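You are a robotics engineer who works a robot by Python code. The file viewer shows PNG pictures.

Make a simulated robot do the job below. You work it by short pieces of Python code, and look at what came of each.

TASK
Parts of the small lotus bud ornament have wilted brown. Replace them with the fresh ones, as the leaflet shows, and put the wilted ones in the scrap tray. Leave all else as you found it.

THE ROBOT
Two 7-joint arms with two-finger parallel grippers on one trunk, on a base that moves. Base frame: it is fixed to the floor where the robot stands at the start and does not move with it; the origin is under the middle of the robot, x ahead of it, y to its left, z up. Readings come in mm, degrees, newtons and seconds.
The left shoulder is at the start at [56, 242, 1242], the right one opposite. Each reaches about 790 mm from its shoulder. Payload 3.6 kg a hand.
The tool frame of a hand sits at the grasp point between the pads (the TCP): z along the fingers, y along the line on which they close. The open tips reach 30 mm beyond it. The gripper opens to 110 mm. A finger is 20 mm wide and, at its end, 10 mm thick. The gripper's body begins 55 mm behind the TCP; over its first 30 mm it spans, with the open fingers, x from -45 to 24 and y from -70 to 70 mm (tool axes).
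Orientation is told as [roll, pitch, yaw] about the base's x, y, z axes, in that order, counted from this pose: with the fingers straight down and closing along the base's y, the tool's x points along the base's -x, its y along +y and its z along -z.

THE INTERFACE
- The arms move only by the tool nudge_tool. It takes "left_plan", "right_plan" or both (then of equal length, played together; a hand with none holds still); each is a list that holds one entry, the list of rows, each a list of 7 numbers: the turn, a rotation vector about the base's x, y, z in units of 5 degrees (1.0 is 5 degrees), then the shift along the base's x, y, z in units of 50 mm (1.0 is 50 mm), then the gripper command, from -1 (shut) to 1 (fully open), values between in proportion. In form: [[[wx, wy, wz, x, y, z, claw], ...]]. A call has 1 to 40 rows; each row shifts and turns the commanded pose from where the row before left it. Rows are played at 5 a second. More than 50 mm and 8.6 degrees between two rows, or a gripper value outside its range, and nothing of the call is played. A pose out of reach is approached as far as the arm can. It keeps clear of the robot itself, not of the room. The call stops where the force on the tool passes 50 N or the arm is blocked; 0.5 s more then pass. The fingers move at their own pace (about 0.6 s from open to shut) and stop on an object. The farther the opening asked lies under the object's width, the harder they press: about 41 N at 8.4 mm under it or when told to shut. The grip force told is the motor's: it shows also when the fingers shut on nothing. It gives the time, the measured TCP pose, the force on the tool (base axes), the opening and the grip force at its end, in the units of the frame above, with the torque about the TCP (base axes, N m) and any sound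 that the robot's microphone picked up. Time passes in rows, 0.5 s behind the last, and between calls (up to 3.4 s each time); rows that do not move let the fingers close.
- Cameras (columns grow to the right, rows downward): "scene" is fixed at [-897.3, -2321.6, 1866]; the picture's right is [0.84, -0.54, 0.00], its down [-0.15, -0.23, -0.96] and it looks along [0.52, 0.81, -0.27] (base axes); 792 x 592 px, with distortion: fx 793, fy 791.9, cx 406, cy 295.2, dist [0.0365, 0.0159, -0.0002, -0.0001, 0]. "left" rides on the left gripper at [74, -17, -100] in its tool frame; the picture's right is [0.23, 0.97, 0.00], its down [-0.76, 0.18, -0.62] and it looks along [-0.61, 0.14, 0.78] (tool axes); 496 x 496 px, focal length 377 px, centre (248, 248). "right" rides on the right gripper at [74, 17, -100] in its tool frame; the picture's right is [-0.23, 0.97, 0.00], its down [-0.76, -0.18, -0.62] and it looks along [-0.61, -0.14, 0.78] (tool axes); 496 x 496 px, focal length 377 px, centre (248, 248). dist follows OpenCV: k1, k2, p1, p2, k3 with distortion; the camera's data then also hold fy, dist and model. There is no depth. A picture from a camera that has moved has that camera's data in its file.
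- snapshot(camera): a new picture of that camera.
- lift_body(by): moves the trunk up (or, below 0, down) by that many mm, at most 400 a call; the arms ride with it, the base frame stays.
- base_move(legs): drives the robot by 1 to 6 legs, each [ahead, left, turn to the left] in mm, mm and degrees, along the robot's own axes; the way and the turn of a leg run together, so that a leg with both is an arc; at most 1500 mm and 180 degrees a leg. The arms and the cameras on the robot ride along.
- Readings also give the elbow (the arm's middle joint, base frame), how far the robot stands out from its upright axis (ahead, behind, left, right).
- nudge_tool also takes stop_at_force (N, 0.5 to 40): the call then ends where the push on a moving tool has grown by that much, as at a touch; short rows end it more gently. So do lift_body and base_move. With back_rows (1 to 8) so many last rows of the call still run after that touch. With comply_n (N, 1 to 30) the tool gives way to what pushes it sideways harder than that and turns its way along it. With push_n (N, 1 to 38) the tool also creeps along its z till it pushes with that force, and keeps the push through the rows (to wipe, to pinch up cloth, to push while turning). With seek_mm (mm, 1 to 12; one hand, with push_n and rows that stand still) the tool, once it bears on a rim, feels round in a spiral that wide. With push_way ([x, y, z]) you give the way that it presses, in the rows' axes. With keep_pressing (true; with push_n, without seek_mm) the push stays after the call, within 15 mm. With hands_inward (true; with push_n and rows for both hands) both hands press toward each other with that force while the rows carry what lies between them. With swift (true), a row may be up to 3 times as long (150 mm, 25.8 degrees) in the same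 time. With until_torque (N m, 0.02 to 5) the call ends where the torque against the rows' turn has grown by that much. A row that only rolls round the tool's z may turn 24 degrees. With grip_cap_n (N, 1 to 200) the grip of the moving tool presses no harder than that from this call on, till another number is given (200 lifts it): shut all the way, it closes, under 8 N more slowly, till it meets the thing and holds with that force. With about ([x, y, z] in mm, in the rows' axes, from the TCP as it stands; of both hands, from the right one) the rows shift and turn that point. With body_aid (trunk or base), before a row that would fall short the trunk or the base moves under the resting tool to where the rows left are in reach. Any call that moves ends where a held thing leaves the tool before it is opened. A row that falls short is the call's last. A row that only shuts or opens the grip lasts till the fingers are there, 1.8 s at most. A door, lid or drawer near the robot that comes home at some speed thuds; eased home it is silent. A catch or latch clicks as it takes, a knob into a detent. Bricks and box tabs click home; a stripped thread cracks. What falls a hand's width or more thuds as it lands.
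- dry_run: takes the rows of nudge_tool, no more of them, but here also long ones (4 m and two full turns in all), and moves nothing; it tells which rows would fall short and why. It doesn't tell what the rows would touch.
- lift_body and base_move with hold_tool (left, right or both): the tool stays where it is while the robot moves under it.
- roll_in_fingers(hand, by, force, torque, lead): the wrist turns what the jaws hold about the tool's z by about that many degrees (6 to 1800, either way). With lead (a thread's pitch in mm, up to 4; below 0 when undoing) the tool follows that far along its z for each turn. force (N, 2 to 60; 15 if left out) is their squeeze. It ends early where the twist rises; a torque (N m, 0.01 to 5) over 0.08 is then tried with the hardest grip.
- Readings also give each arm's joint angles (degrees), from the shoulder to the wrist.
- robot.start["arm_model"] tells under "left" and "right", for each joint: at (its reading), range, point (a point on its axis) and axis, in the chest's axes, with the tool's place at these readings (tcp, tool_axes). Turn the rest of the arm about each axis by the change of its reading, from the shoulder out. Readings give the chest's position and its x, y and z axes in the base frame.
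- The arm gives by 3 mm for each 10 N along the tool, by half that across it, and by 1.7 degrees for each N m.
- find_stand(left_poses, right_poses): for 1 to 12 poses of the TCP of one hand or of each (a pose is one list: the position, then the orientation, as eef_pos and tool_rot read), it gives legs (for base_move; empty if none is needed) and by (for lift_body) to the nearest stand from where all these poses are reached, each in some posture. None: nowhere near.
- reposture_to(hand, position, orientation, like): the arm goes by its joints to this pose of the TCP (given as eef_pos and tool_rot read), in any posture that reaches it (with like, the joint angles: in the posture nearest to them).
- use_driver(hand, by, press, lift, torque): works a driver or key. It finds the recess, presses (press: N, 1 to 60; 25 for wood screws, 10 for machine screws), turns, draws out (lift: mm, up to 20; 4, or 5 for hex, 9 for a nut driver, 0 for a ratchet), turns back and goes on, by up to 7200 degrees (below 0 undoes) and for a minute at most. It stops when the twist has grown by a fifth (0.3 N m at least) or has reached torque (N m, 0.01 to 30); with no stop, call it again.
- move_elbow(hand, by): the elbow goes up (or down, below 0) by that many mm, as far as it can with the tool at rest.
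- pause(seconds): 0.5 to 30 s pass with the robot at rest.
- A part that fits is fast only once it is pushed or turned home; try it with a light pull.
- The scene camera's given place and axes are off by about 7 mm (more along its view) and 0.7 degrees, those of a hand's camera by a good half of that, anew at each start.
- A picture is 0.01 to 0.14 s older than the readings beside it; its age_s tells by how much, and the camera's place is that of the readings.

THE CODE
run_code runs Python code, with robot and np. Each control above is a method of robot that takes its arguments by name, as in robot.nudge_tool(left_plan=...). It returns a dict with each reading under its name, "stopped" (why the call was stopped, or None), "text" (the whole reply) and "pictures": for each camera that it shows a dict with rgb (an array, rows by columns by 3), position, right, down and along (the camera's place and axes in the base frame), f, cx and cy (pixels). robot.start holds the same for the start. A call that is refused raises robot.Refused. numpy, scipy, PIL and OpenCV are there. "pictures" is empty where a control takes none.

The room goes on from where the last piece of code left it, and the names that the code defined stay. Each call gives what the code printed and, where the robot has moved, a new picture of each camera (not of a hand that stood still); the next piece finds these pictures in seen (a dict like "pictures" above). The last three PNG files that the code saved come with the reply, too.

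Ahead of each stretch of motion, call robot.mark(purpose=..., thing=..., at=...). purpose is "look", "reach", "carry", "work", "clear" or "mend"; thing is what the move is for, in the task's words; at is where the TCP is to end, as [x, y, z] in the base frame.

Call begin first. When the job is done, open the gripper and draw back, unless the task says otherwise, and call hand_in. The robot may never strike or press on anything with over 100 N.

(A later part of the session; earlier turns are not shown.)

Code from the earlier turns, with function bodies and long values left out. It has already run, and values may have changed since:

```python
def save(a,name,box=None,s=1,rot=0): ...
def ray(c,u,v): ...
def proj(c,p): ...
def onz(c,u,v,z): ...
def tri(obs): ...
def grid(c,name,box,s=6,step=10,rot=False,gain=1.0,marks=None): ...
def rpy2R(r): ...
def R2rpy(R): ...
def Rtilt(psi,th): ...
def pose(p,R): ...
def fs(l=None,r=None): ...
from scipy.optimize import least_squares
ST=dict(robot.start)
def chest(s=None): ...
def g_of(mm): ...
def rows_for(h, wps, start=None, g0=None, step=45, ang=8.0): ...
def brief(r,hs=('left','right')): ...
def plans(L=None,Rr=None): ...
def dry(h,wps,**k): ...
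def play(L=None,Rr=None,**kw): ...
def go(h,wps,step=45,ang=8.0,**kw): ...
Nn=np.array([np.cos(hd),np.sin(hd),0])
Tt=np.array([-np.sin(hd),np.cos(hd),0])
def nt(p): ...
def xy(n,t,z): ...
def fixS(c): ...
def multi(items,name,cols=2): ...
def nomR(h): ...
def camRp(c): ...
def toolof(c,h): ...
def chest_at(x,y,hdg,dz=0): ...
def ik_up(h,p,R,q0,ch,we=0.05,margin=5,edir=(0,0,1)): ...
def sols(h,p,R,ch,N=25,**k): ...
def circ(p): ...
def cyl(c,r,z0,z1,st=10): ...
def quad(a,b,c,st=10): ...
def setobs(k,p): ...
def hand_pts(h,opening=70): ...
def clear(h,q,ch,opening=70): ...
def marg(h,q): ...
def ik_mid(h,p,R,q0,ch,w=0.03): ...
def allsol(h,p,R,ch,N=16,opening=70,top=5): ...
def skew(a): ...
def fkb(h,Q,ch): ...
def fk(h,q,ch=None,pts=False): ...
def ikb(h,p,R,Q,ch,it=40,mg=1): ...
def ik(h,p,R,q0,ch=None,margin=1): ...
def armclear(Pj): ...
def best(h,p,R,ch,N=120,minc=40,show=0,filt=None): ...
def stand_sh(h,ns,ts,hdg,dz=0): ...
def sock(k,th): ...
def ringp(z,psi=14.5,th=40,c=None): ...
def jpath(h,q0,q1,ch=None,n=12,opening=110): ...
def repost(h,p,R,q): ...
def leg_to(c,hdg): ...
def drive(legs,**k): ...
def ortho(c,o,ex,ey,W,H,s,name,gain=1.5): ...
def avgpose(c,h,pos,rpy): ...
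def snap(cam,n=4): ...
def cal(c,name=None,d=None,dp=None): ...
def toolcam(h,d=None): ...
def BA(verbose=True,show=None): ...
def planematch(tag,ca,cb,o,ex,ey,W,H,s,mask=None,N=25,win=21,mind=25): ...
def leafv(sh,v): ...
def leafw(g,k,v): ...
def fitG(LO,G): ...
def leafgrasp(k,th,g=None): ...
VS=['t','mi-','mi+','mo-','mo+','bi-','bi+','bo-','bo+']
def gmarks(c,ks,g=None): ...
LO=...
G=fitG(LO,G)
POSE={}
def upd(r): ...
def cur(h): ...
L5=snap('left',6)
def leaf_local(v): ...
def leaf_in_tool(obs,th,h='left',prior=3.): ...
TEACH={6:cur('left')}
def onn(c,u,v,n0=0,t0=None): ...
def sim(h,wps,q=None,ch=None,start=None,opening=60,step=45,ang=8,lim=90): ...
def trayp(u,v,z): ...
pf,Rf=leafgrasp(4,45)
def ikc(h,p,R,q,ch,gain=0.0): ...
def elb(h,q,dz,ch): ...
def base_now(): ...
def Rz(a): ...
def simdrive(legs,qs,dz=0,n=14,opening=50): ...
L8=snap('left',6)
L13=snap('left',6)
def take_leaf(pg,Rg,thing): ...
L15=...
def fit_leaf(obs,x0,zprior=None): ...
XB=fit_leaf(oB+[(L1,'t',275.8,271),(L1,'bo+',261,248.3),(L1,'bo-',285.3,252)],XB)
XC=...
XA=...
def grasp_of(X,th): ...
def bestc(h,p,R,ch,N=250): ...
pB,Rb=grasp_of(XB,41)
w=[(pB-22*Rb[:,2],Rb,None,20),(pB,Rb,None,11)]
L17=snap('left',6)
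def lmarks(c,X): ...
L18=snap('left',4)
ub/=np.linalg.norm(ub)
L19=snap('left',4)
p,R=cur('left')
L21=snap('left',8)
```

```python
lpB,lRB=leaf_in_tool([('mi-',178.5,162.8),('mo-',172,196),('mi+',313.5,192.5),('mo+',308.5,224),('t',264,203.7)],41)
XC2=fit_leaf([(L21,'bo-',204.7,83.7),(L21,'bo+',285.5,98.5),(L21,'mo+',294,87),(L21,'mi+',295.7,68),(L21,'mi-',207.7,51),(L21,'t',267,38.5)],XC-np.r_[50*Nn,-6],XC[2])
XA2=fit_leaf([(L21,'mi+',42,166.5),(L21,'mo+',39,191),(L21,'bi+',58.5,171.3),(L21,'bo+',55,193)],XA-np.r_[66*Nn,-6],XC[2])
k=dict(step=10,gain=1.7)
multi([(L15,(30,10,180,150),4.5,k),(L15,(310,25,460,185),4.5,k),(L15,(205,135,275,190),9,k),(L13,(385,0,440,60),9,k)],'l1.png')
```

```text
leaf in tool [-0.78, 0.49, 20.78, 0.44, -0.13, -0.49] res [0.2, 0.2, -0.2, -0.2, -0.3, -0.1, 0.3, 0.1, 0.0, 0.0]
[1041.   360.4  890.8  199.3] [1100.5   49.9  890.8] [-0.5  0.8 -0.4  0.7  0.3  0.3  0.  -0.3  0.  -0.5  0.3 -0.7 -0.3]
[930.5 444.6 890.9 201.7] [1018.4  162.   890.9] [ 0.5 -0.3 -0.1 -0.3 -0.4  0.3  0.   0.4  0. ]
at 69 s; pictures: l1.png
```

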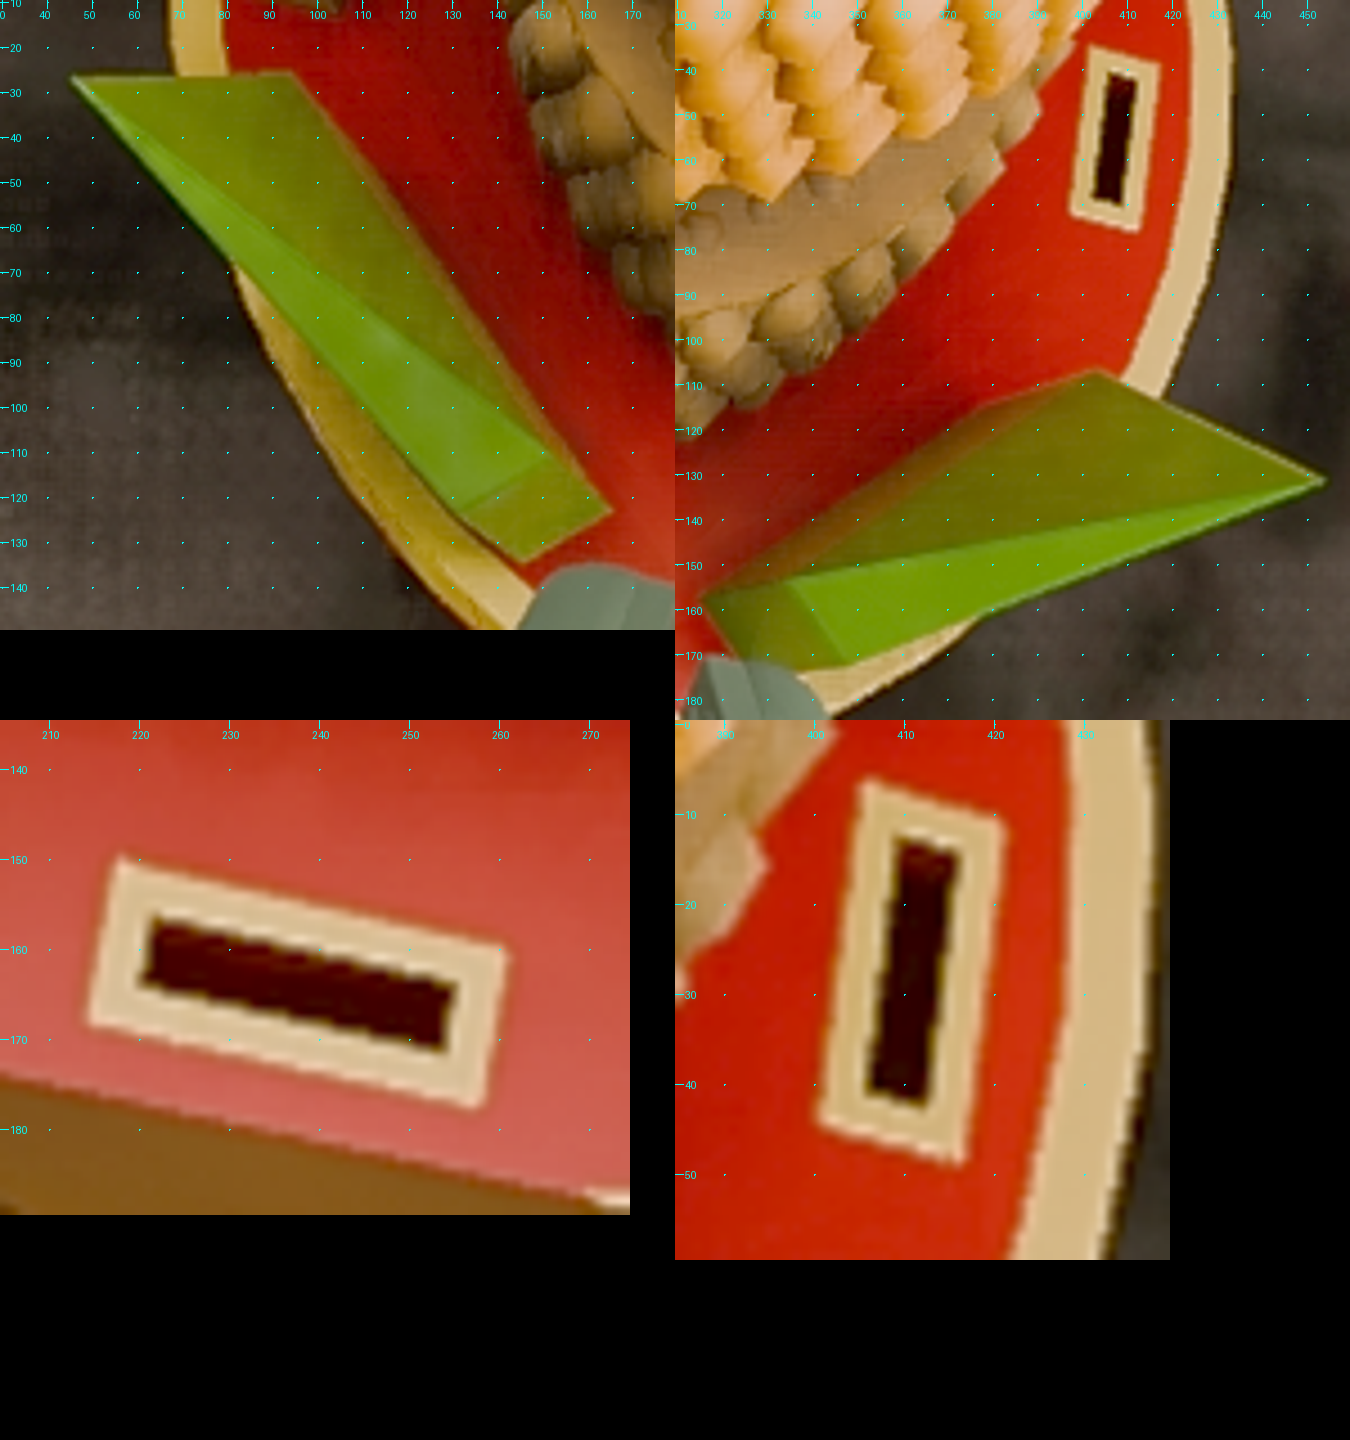

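```python
SL=np.array([88.,5,12,0.5])
def crownpt(g,sl,k,v):
    if v[0]!='s': return leafw(g,k,v)
    a=np.radians(g[3]+45*k);r_=sl[0]+(sl[1] if v[1]=='o' else -sl[1]);y=sl[2]*(1 if v[2]=='+' else -1)
    return np.array([g[0]+r_*np.cos(a)-y*np.sin(a),g[1]+r_*np.sin(a)+y*np.cos(a),g[2]+sl[3]])
LO+=[(L15,3,'t',45,26),(L15,3,'mi-',94,25.5),(L15,3,'mi+',151.5,109.5),(L15,3,'mo+',130,124),(L15,3,'bi+',165.7,123),(L15,3,'bo+',146,135),
(L15,5,'t',454.5,131),(L15,5,'mi+',403.5,106.5),(L15,5,'bi+',377.5,115),(L15,5,'bi-',314.7,157),(L15,5,'mi-',334.3,153),(L15,5,'mo-',348.5,172.3),
(L15,4,'si-',217.7,149.5),(L15,4,'si+',261.3,159.7),(L15,4,'so+',258.3,177.7),(L15,4,'so-',214.2,168.3),
(L15,6,'si-',397,72),(L15,6,'si+',401.5,34.2),(L15,6,'so+',417.5,38.5),(L15,6,'so-',412.7,76.3),
(L13,6,'si-',400.3,44.5),(L13,6,'si+',405.2,5.8),(L13,6,'so+',421.5,10.7),(L13,6,'so-',416.8,49),
(L13,4,'t',249,124.5),(L13,4,'mi-',190.5,106.5),(L13,4,'mo-',185.7,131),(L13,4,'mi+',291.3,130),(L13,4,'mo+',287.5,154.5),(L13,5,'t',461.5,93),(L13,5,'mi+',406.5,77),(L13,5,'bi-',315.5,130),(L13,5,'mi-',336,124),(L13,5,'mo-',350,143.7),(L13,3,'bi+',161,92.7),(L13,3,'bo+',140.5,104.7),
(L5,6,'mi-',181,163.3),(L5,6,'mo-',175,197),(L5,6,'mi+',316.7,193),(L5,6,'mo+',311.5,223.7),(L5,6,'t',268,218.3),(L5,5,'mi+',122,124.5),(L5,5,'mo+',90.5,142.5),(L5,7,'bi+',425.5,126),
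(L8,6,'si-',209.5,157.3),(L8,6,'si+',253.3,166.5),(L8,5,'bi+',156.7,130.3),(L8,7,'bi-',307,164),(L8,7,'mi-',327,160),(L8,5,'t',37,39.5),(L8,7,'t',442.5,141.5)]
def fitCrown():
    global G,SL
    pics={id(o[0]):o[0] for o in LO};pid=list(pics)
    def f(x):
        g=x[:13];sl=x[13:17];dp=x[17:].reshape(-1,6);cs={a:cal(pics[a],dp=dp[i]) for i,a in enumerate(pid)}
        return np.r_[np.concatenate([(proj(cs[id(c)],crownpt(g,sl,k,v))-[a,b])/0.6 for c,k,v,a,b in LO]),(dp/np.array([.1,.1,.1,.6,.6,.6])).ravel(),(g[6]-g[10])/0.1,(sl[3]-0.3)/0.5]
    s=least_squares(f,np.r_[G,SL,np.zeros(6*len(pid))],loss='soft_l1');G=s.x[:13].copy();SL=s.x[13:17].copy()
    print(np.round(G,2).tolist(),np.round(SL,2).tolist(),'rms',0.6*np.sqrt(np.mean(s.fun[:2*len(LO)]**2)));print(np.round(s.x[17:].reshape(-1,6)[:,3:],1).tolist())
fitCrown()
lpB,lRB=leaf_in_tool([('mi-',178.5,162.8),('mo-',172,196),('mi+',313.5,192.5),('mo+',308.5,224),('t',264,203.7)],41)
def seat_pose(k,lp,lR,g=None):
    g=G if g is None else g
    Rw=Rz(g[3]+45*k);c=np.r_[g[:2],g[2]]+Rw@np.array([(g[8]+g[9])/2,0,g[7]]);R=Rw@lR.T;return c-R@lp,R
ps,Rs=seat_pose(4,lpB,lRB);print(ps,R2rpy(Rs),TEACH[4][0])
uf=np.r_[Rs[:2,2],0];uf/=np.linalg.norm(uf)
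wb=[(xy(900,-80,1050),Rtilt(5,48),None),(xy(810,-240,1135),Rtilt(-5,52),None),(xy(620,-330,1150),Rtilt(-5,52),None),(xy(440,-340,1100),Rtilt(5,46),None),(ps-45*uf+[0,0,75]+45*Tt,Rs,None),(ps-24*uf+[0,0,38],Rs,None)]
q=sim('left',wb+[(ps+[0,0,20],None,None),(ps,None,None)],opening=48)
```

```text
[647.81, -321.24, 922.49, 14.33, 82.05, 93.97, 23.66, 20.01, 87.53, 99.33, 23.82, 109.98, 63.96] [87.91, 5.16, 12.13, 0.06] rms 0.5974606977054693
[[0.1, 0.1, -0.0], [-0.0, 0.4, 0.1], [-0.1, -0.3, -0.1], [0.0, -0.0, 0.0], [-0.2, -0.5, 0.1], [-0.7, 0.1, -0.8], [-0.0, 0.1, 0.3], [0.7, 0.1, 0.8], [-0.1, 0.7, -0.5]]
leaf in tool [-0.29, 0.4, 19.94, 0.39, -0.12, -0.47] res [0.3, 0.1, -0.2, -0.1, -0.4, -0.2, 0.3, 0.2, 0.0, 0.0]
[ 542.8 -347.9  955.8] [  -0.6   49.1 -165.6] [ 544.3 -346.1  957.5]
[ 900.  -80. 1050.] 5 r q [ 56. 116. -79. 106.  66. -55. -79.] err 0.0 dq 7 E [ 651.  171. 1323.] {}
[ 810. -240. 1135.] 5 r q [ 56.  96. -47. 109.  88. -97. -77.] err 0.0 dq 10 E [ 687.   92. 1271.] {'pot': (88, 'hand')}
[ 620. -330. 1150.] 5 r q [  77.   64.  -58.  120.  120. -158.  -16.] err 0.0 dq 15 E [ 675.  -65. 1213.] {'stack': (87, 'hand'), 'leaflet': (55, 'hand'), 'pot': (87, 'hand')}
[ 440. -340. 1100.] 5 r q [ 108.   32. -106.  119.  140. -156.   37.] err 0.0 dq 16 E [ 572. -208. 1301.] {'stack': (62, 'hand'), 'leaflet': (82, 'hand')}
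[ 377. -442. 1031.] 4 r q [  93.    8. -104.   78.  133. -159.   33.] err 0.0 dq 12 E [ 456. -269. 1229.] {'stack': (61, 'hand')}
[ 398. -487.  994.] 2 r q [  76.    4.  -82.   60.  104. -162.   16.] err 0.0 dq 19 E [ 433. -259. 1149.] {'stack': (47, 'hand')}
[ 422. -488.  976.] 1 r q [  72.    7.  -77.   60.   92. -156.    7.] err 0.0 dq 12 E [ 444. -249. 1130.] {'stack': (23, 'hand')}
[ 422. -488.  956.] 1 r q [  70.    6.  -77.   57.   85. -150.    2.] err 0.0 dq 7 E [ 438. -246. 1121.] {'stack': (19, 'hand'), 'counter': (86, 'hand')}
at 69 s; pictures: none, as the robot has not moved
```

```python
q=elb('left',np.array(ST['left_joint angles']),-38,chest());print(np.round(q))
q=sim('left',wb+[(ps,None,None)],q=q,opening=48)
robot.mark(purpose='carry',thing='fresh leaf',at=[float(a) for a in ps])
def elbow(h,by):
    keep=POSE[h];r=upd(robot.move_elbow(hand=h,by=by));brief(r,[h]);POSE[h]=((keep[0]+POSE[h][0])/2,POSE[h][1])
elbow('left',-38)
q=sim('left',wb+[(ps,None,None)],opening=48)
```

```text
[  91.  113. -121.   79.   45.  -38.  -81.]
[ 900.  -80. 1050.] 5 r q [ 85. 115. -95. 106.  67. -67. -86.] err 0.0 dq 7 E [ 648.  195. 1265.] {}
[ 810. -240. 1135.] 5 r q [  88.   94.  -76.  109.   88. -100.  -77.] err 0.0 dq 7 E [ 688.   90. 1255.] {'pot': (88, 'hand')}
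[ 620. -330. 1150.] 5 r q [  94.   67.  -79.  120.  112. -142.  -24.] err 0.0 dq 11 E [ 680.  -57. 1251.] {'stack': (87, 'hand'), 'leaflet': (55, 'hand'), 'pot': (87, 'hand')}
[ 440. -340. 1100.] 5 r q [ 111.   31. -110.  119.  136. -148.   31.] err 0.0 dq 15 E [ 568. -207. 1314.] {'stack': (62, 'hand'), 'leaflet': (82, 'hand')}
[ 377. -442. 1031.] 4 r q [  96.    7. -109.   78.  130. -150.   27.] err 0.0 dq 12 E [ 452. -271. 1243.] {'stack': (61, 'hand')}
[ 398. -487.  994.] 2 r q [  83.    4.  -96.   60.  107. -148.   10.] err 0.0 dq 14 E [ 435. -267. 1180.] {'stack': (47, 'hand')}
[ 422. -488.  956.] 1 r q [  78.    6.  -93.   57.   94. -140.    2.] err 0.0 dq 13 E [ 443. -258. 1152.] {'stack': (19, 'hand'), 'counter': (86, 'hand')}
t 70.1 stopped None
left [942.4, 330.9, 958.7] [-0.4, 49.0, -164.9] F [-1.0, -0.7, -0.1] T [0.0, 0.03, 0.0] open 46.7 grip 32.3 q [  89.  112. -120.   78.   44.  -37.  -79.] elb [572.4, 362.7, 1246.6]
[ 900.  -80. 1050.] 5 r q [ 83. 115. -94. 106.  67. -66. -86.] err 0.0 dq 7 E [ 649.  194. 1270.] {}
[ 810. -240. 1135.] 5 r q [  86.   94.  -74.  109.   88. -100.  -77.] err 0.0 dq 7 E [ 689.   91. 1256.] {'pot': (88, 'hand')}
[ 620. -330. 1150.] 5 r q [  93.   67.  -77.  120.  113. -143.  -23.] err 0.0 dq 12 E [ 680.  -58. 1248.] {'stack': (87, 'hand'), 'leaflet': (55, 'hand'), 'pot': (87, 'hand')}
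[ 440. -340. 1100.] 5 r q [ 111.   31. -109.  119.  137. -149.   32.] err 0.0 dq 15 E [ 569. -208. 1313.] {'stack': (62, 'hand'), 'leaflet': (82, 'hand')}
[ 377. -442. 1031.] 4 r q [  96.    7. -108.   78.  131. -151.   28.] err 0.0 dq 12 E [ 453. -271. 1241.] {'stack': (61, 'hand')}
[ 398. -487.  994.] 2 r q [  83.    4.  -94.   60.  107. -149.   11.] err 0.0 dq 14 E [ 436. -266. 1177.] {'stack': (47, 'hand')}
[ 422. -488.  956.] 1 r q [  77.    6.  -91.   57.   93. -142.    2.] err 0.0 dq 13 E [ 443. -257. 1149.] {'stack': (19, 'hand'), 'counter': (86, 'hand')}
at 70 s; pictures: scene
```

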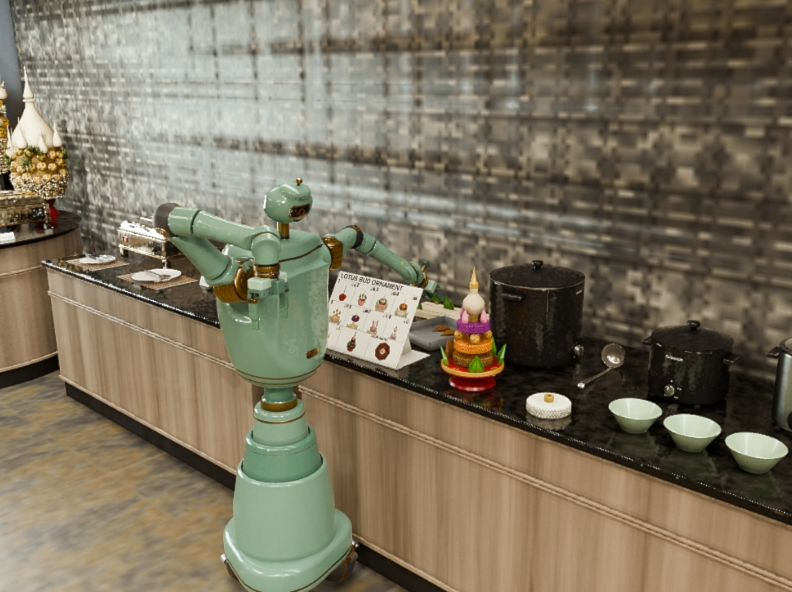

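```python
def camat(h,p,R):
    c=toolcam(h);o=dict(c);o.pop('raw');o['position']=p+R@c['position']
    for k in('right','down','along'): o[k]=R@c[k]
    return o
pre=ps-28*uf+[0,0,32];c=camat('left',pre,Rs)
print(proj(c,[crownpt(G,SL,4,v) for v in('so-','so+')]),proj(c,[pre+Rs@(lpB+lRB@leaf_local(v)) for v in('mi-','mi+')]))
wb[-1]=(pre,Rs,None)
r=go('left',wb)
L22=snap('left',8)
def cmarks(c,ks,sk,g=None):
    cc=cal(c);g=G if g is None else g
    return np.array([proj(cc,leafw(g,k,v)) for k in ks for v in VS]+[proj(cc,crownpt(g,SL,k,v)) for k in sk for v in('si-','si+','so-','so+')])
grid(L22,'l1.png',(20,0,490,240),2.9,step=20,gain=1.7,marks=cmarks(L22,[3,5],[4,6]))
grid(L22,'l2.png',(160,120,340,240),7,step=10,gain=1.8,marks=cmarks(L22,[],[4]))
```

```text
[[212.4 166.5]
 [260.7 177.1]] [[178.8 162.9]
 [313.1 192.3]]
t 75.9 stopped None
left [513.5, -354.0, 986.9] [-0.4, 49.3, -165.5] F [1.4, -0.1, -0.1] T [-0.01, 0.02, -0.02] open 46.7 grip 32.0 q [  90.    2. -109.   60.  111. -135.    6.] elb [484.4, -142.8, 1206.8]
  > left joints allow a turn about the tool's z of: [190.0, -180.0]
at 76 s; pictures: scene, left, l1.png, l2.png
```

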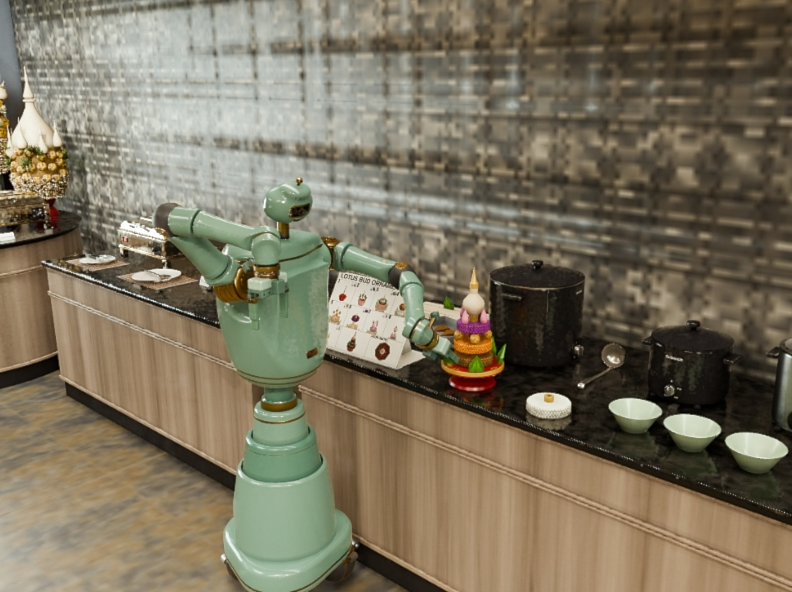

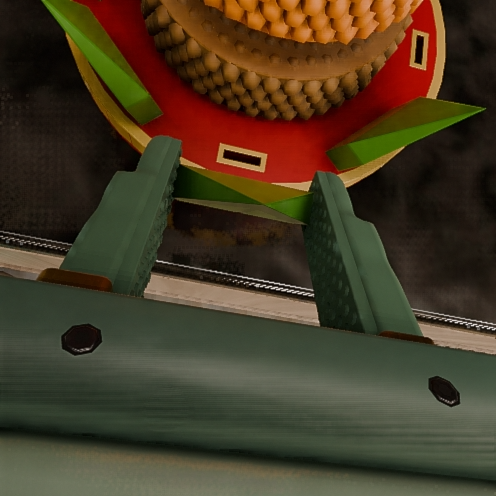

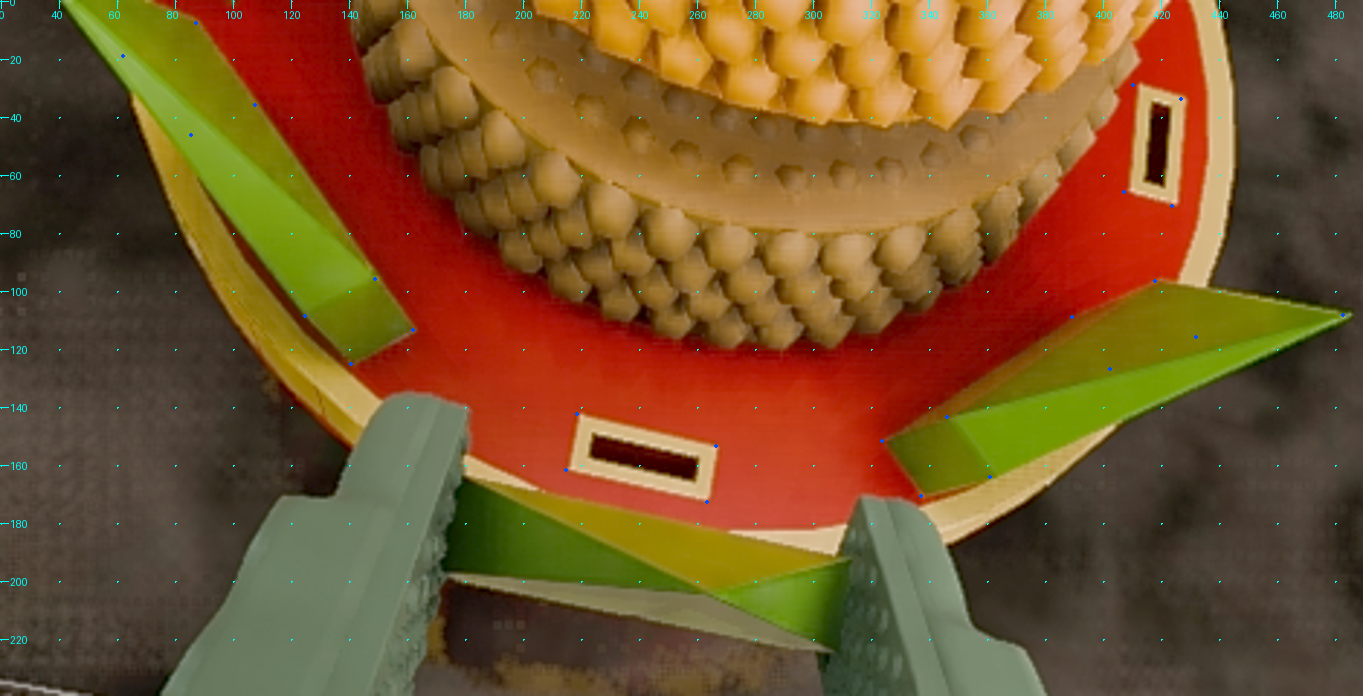

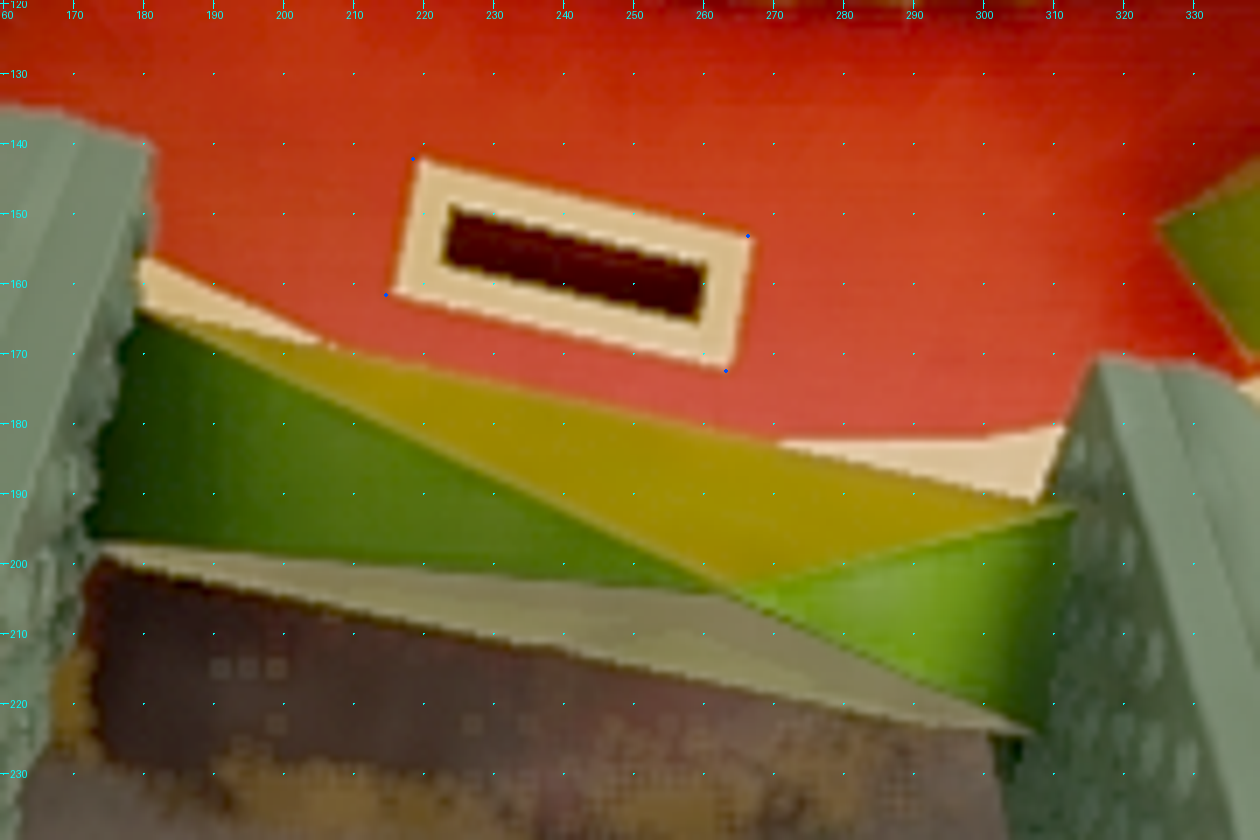

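```python
def localize(c,obs,h='left'):
    # true tool pose relative to the crown model, from one picture
    def f(x):
        cc=cal(c,dp=x);return np.r_[np.concatenate([(proj(cc,crownpt(G,SL,k,v))-[a,b])/0.6 for k,v,a,b in obs]),x/np.array([.1,.1,.1,.8,.8,.8])]
    s=least_squares(f,np.zeros(6),loss='soft_l1');cc=cal(c,dp=s.x);tc=toolcam(h)
    R=camRp(cc)[0]@camRp(tc)[0].T;U,_,Vt=np.linalg.svd(R);R=U@Vt;p=cc['position']-R@tc['position']
    print('tool shift',np.round(p-c['tp'],2).tolist(),'res',np.round(0.6*s.fun[:-6],1));return p,R
POSE['left']=localize(L22,[(4,'si-',219.4,141.9),(4,'si+',267.4,153),(4,'so+',264.2,172.2),(4,'so-',215.7,161.4),(3,'bi+',163,112.5),(3,'bo+',141,124.7),(5,'bi-',324.7,151.3),(5,'bo-',338,170.3),(5,'mi+',419.5,96),(5,'t',485.5,107.7),(6,'si-',408.5,65.3),(6,'so-',425,70),(6,'so+',428.3,32.7),(6,'si+',411.8,28)])
r=go('left',[(ps+[0,0,22]-8*uf,Rs,None,20),(ps+[0,0,16],Rs,None,10)])
L23=snap('left',8);print(cur('left')[0]-ps)
grid(L23,'l1.png',(0,0,496,260),2.8,step=20,gain=1.7,marks=cmarks(L23,[3,5],[4,6]))
```

```text
tool shift [-0.0, 0.37, -0.71] res [-0.  -0.1 -0.  -0.   0.   0.  -0.1 -0.1 -0.3  0.4  0.3 -0.1  0.   0.1  0.3 -0.1 -0.  -0.2 -0.2 -0.  -0.1 -0.1  0.2 -0.1 -0.2  0.2 -0.   0.1]
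t 77.1 stopped None
left [544.4, -348.3, 973.0] [-0.9, 49.1, -165.7] F [0.2, 0.3, 0.0] T [0.0, 0.0, -0.03] open 46.7 grip 31.6 q [  89.    6. -108.   61.  107. -133.    3.] elb [506.1, -132.7, 1192.9]
  > left joints allow a turn about the tool's z of: [180.0, -180.0]
[ 1.6 -0.4 17.2]
at 77 s; pictures: scene, left, l1.png
```

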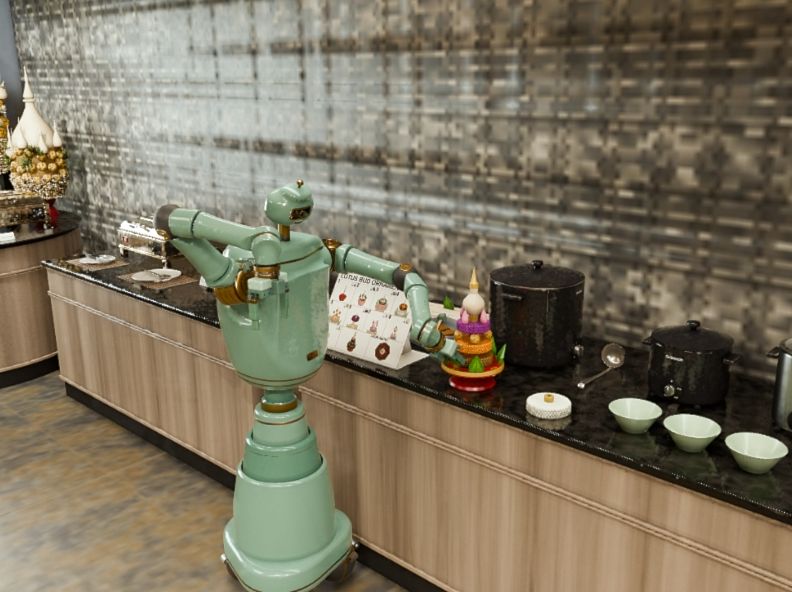

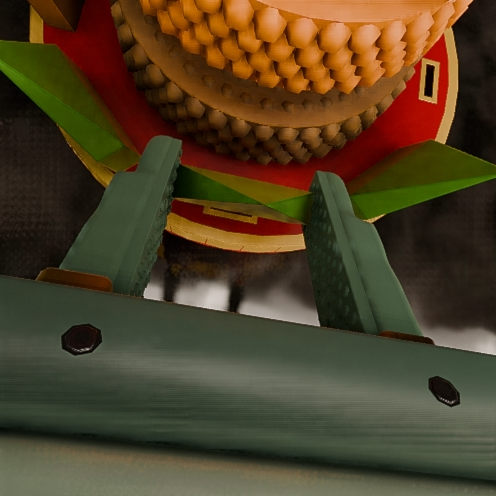

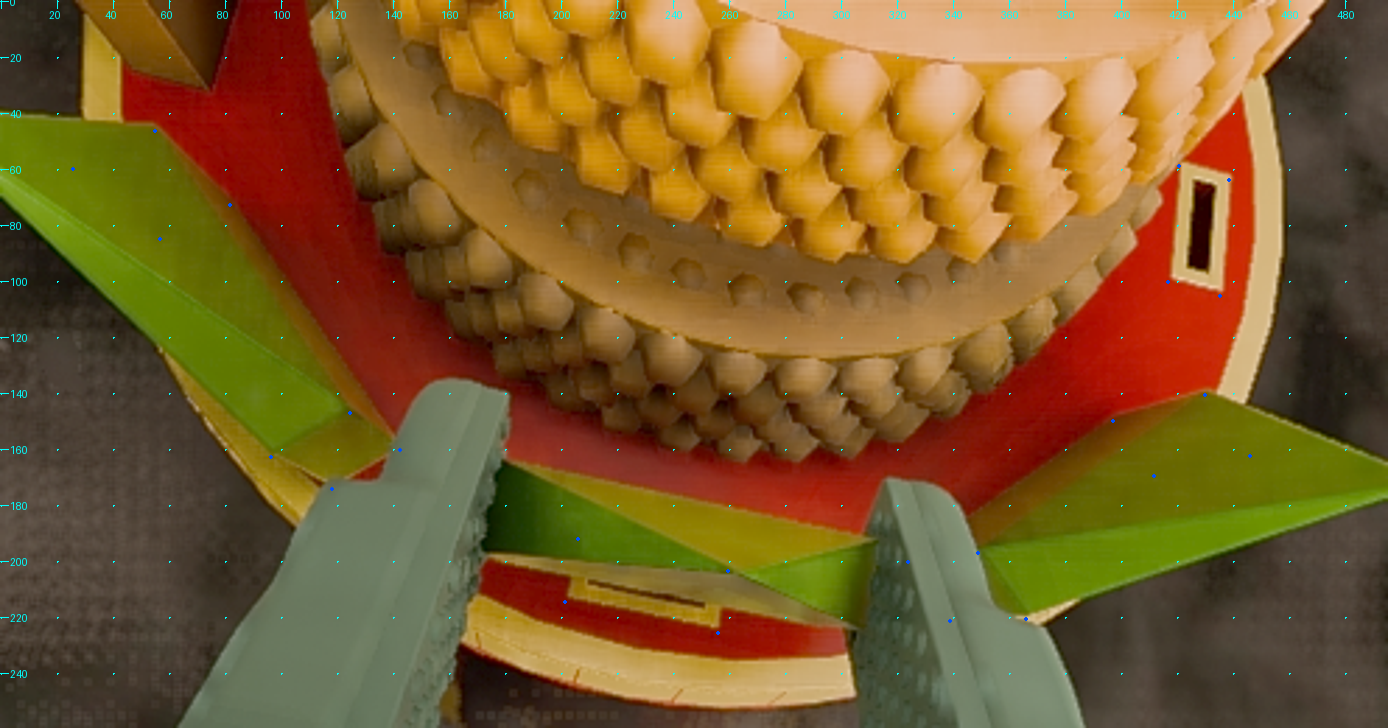

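```python
k=dict(step=10,gain=1.8)
multi([(L23,(190,185,275,235),8,k),(L23,(395,50,455,150),6,k)],'l1.png')
pl_=localize(L23,[(4,'so+',256.5,223.2),(4,'so-',202,212),(6,'si-',417.8,98.3),(6,'so-',436,103.3),(6,'so+',439.2,62),(6,'si+',421.3,57),(5,'mi+',430.5,138),(3,'mi-',55,43.5)])
print(pl_[0]-ps,(pl_[0]+pl_[1]@(lpB+lRB@[-5.5,0,-32]))-(ps+Rs@(lpB+lRB@[-5.5,0,-32])))
```

```text
tool shift [-0.89, -0.22, -0.35] res [-0.   0.2 -0.1  0.1 -0.3  0.1  0.   0.  -0.  -0.3 -0.2 -0.4  0.2  0.2  0.2 -0. ]
[ 0.2 -1.2 16.4] [ 0.1 -1.1 16.3]
at 77 s; pictures: l1.png
```

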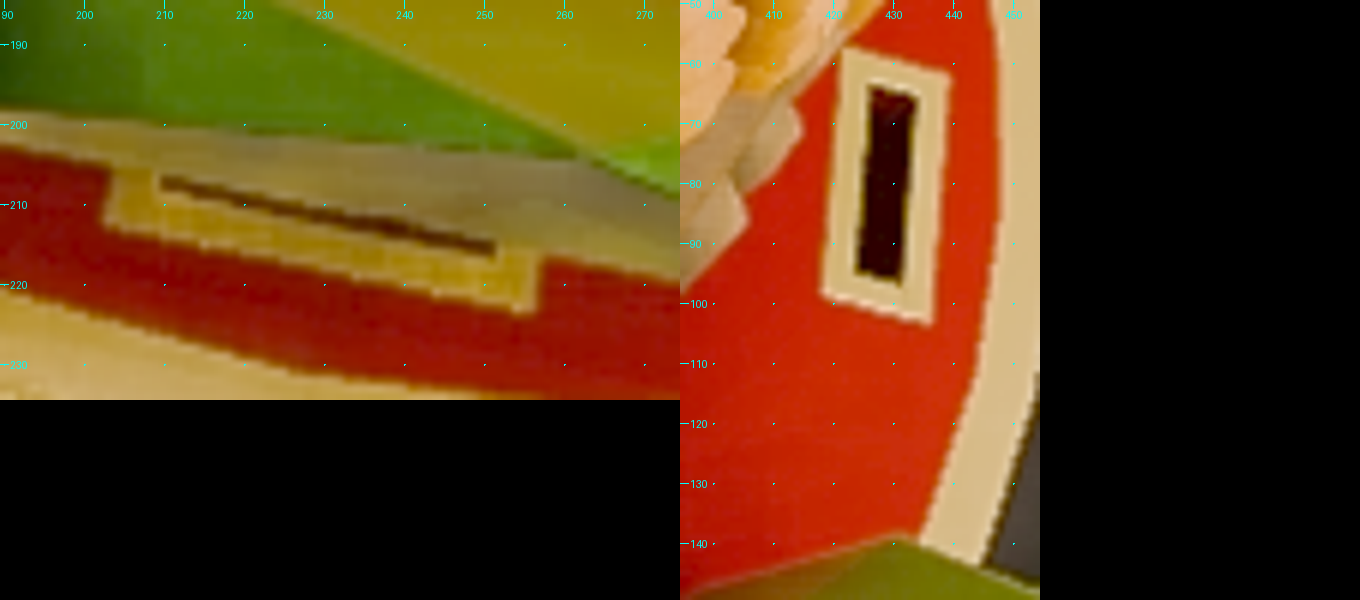

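```python
POSE['left']=(pl_[0],pl_[1])
robot.mark(purpose='carry',thing='fresh leaf into the front slot',at=[float(a) for a in ps])
r=go('left',[(ps+[0,0,15],None,None),(ps+[0,0,-1],None,None,3.5)],stop_at_force=4)
L24=snap('left',8);print(cur('left')[0]-ps)
grid(L24,'l1.png',(0,0,496,260),2.8,step=20,gain=1.7,marks=cmarks(L24,[3,4,5],[6]))
```

```text
t 78.5 stopped stopped in row 4 (left hand): the force on the tool changed by as much as was asked; the commanded pose now lies on the row's line, as far along as the tool got
left [543.3, -347.6, 966.7] [-0.7, 48.9, -165.7] F [-1.6, -1.4, 0.4] T [-0.07, 0.01, 0.01] open 46.7 grip 31.7 q [  88.    6. -108.   61.  106. -132.    3.] elb [507.7, -131.9, 1192.9]
  > left joints allow a turn about the tool's z of: [180.0, -180.0]
  > stopped in row 4 (left hand): the force on the tool changed by as much as was asked; the commanded pose now lies on the row's line, as far along as the tool got
[ 0.5  0.3 10.9]
at 78 s; pictures: scene, left, l1.png
```

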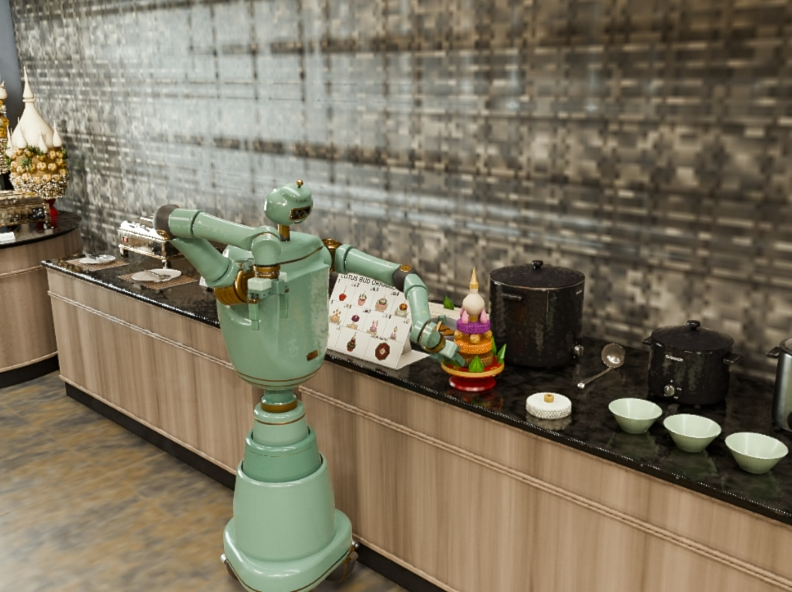

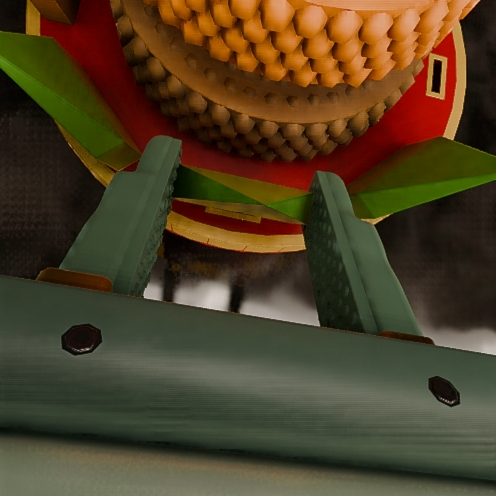

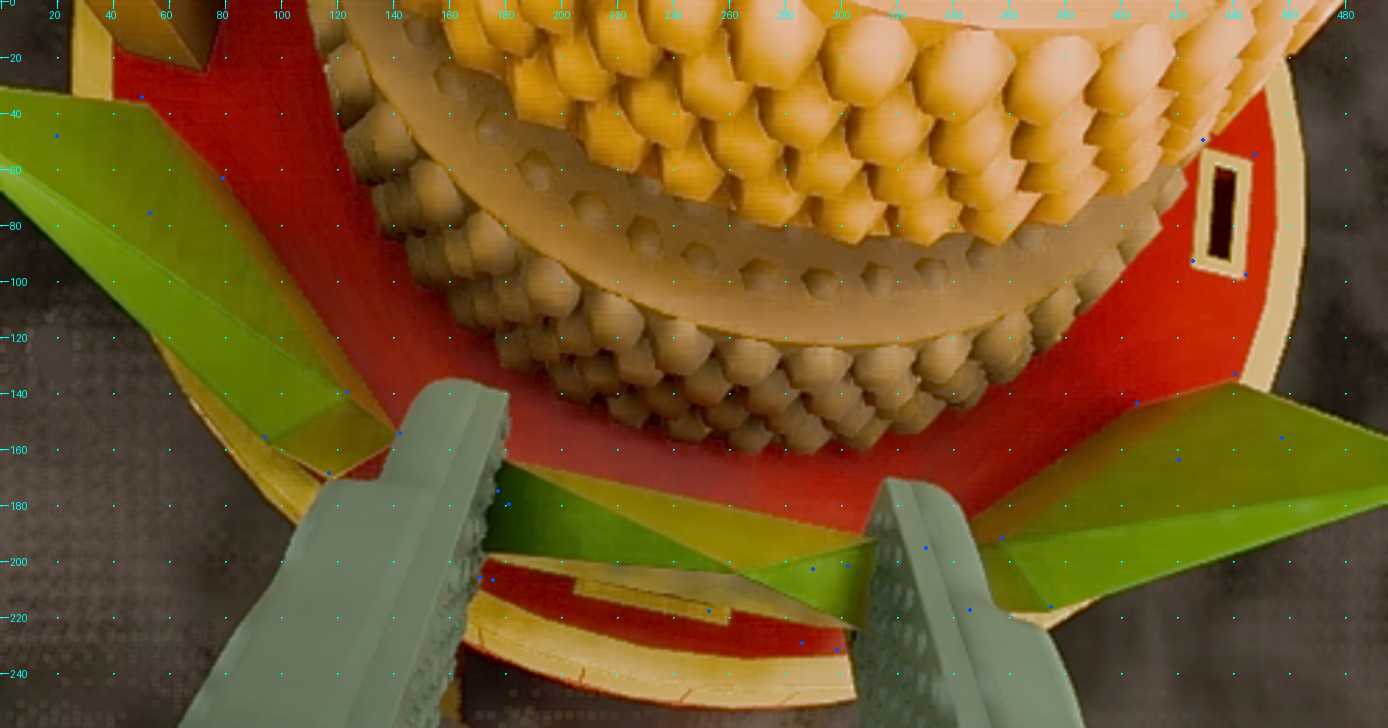

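```python
multi([(L24,(190,185,275,235),8,k),(L24,(405,45,465,145),6,k),(L24,(35,10,155,180),4,k)],'l1.png',cols=3)
r0=robot.snapshot(camera='left');print([l for l in r0['text'].split('\n') if 'force' in l or 'torque' in l])
```

```text
[]
at 78 s; pictures: none, as the robot has not moved
```

View /workdir/runs/start0/l1.png

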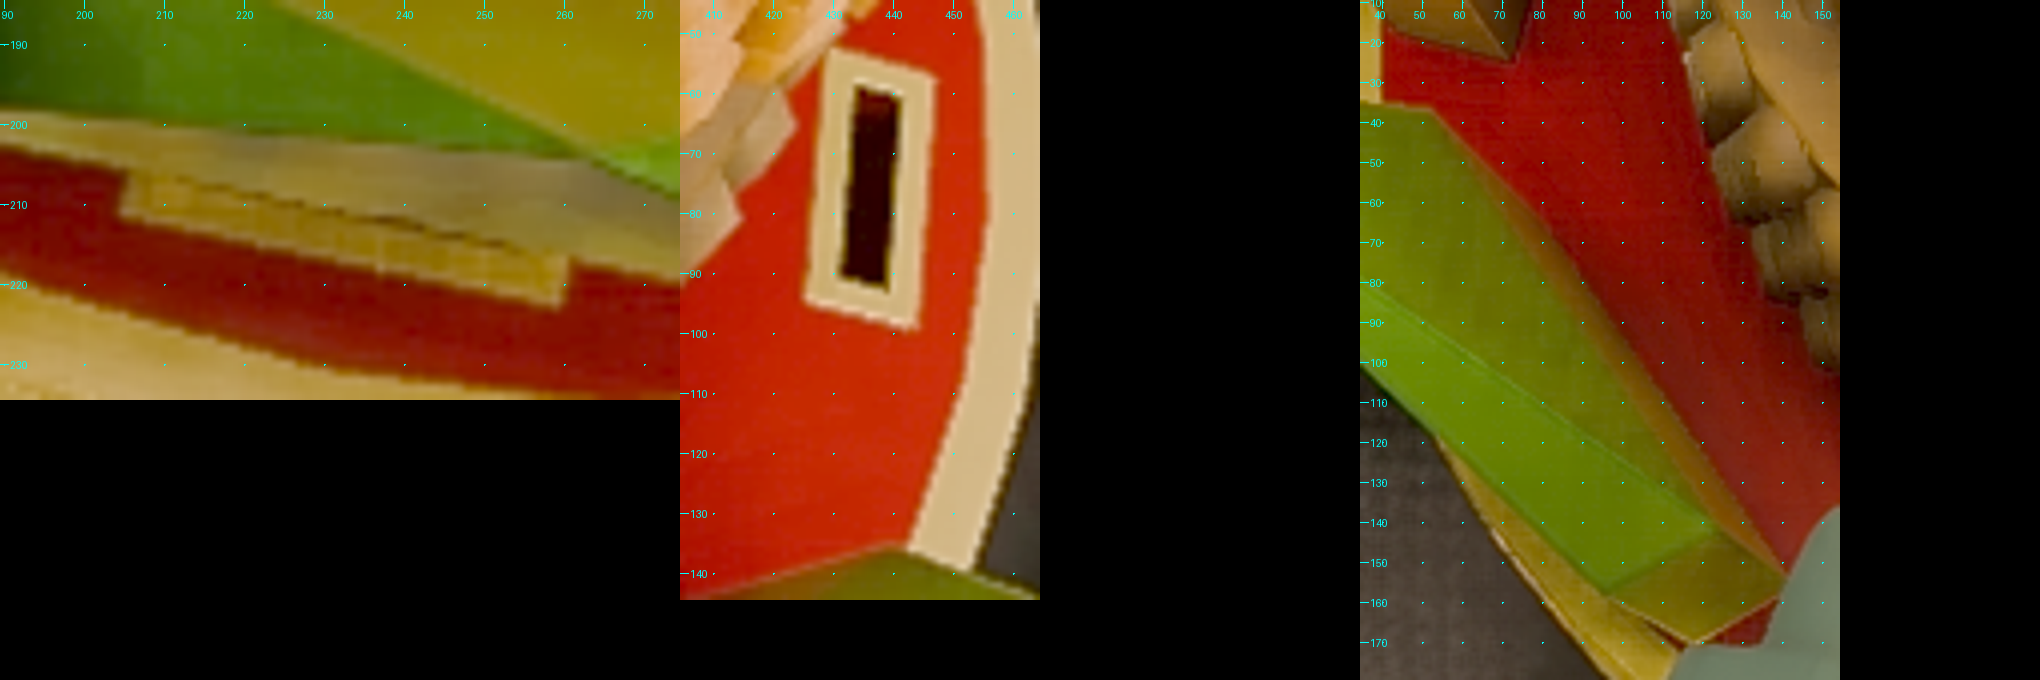

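```python
pl_=localize(L24,[(4,'so+',259.7,223),(4,'so-',204,211),(6,'si-',425,94.3),(6,'so-',444.2,99.5),(6,'so+',447.3,57),(6,'si+',428.7,52),(5,'mi+',440,135),(3,'mi-',52,36),(3,'bo+',118,170)])
print(pl_[0]-ps,(pl_[0]+pl_[1]@(lpB+lRB@[-5.5,0,-32]))-(ps+Rs@(lpB+lRB@[-5.5,0,-32])))
dz=pl_[0][2]-ps[2];p=cur('left')[0]
r=go('left',[(p+[-0.3,-0.4,-0.5],None,None),(p+[-0.3,-0.4,-dz-0.5],None,None,3)],stop_at_force=6)
L25=snap('left',8);print(cur('left')[0]-ps)
grid(L25,'l1.png',(0,0,496,260),2.8,step=20,gain=1.7,marks=cmarks(L25,[3,4,5],[6]))
```

```text
tool shift [0.21, 0.28, 0.72] res [ 0.5 -0.1  0.   0.3  0.1  0.1 -0.1  0.  -0.1 -0.1 -0.  -0.4  0.   0.  -0.1  0.2 -0.1 -0.3]
[ 0.9 -0.1 11.2] [ 0.7 -0.1 11.1]
t 79.8 stopped None
left [543.2, -348.0, 956.6] [-0.7, 48.9, -165.7] F [-2.2, -0.6, 0.4] T [-0.04, 0.04, -0.03] open 46.7 grip 31.7 q [  87.    6. -108.   60.  104. -131.    2.] elb [502.9, -134.1, 1184.4]
  > left joints allow a turn about the tool's z of: [170.0, -180.0]
[ 0.4 -0.1  0.8]
at 80 s; pictures: scene, left, l1.png
```

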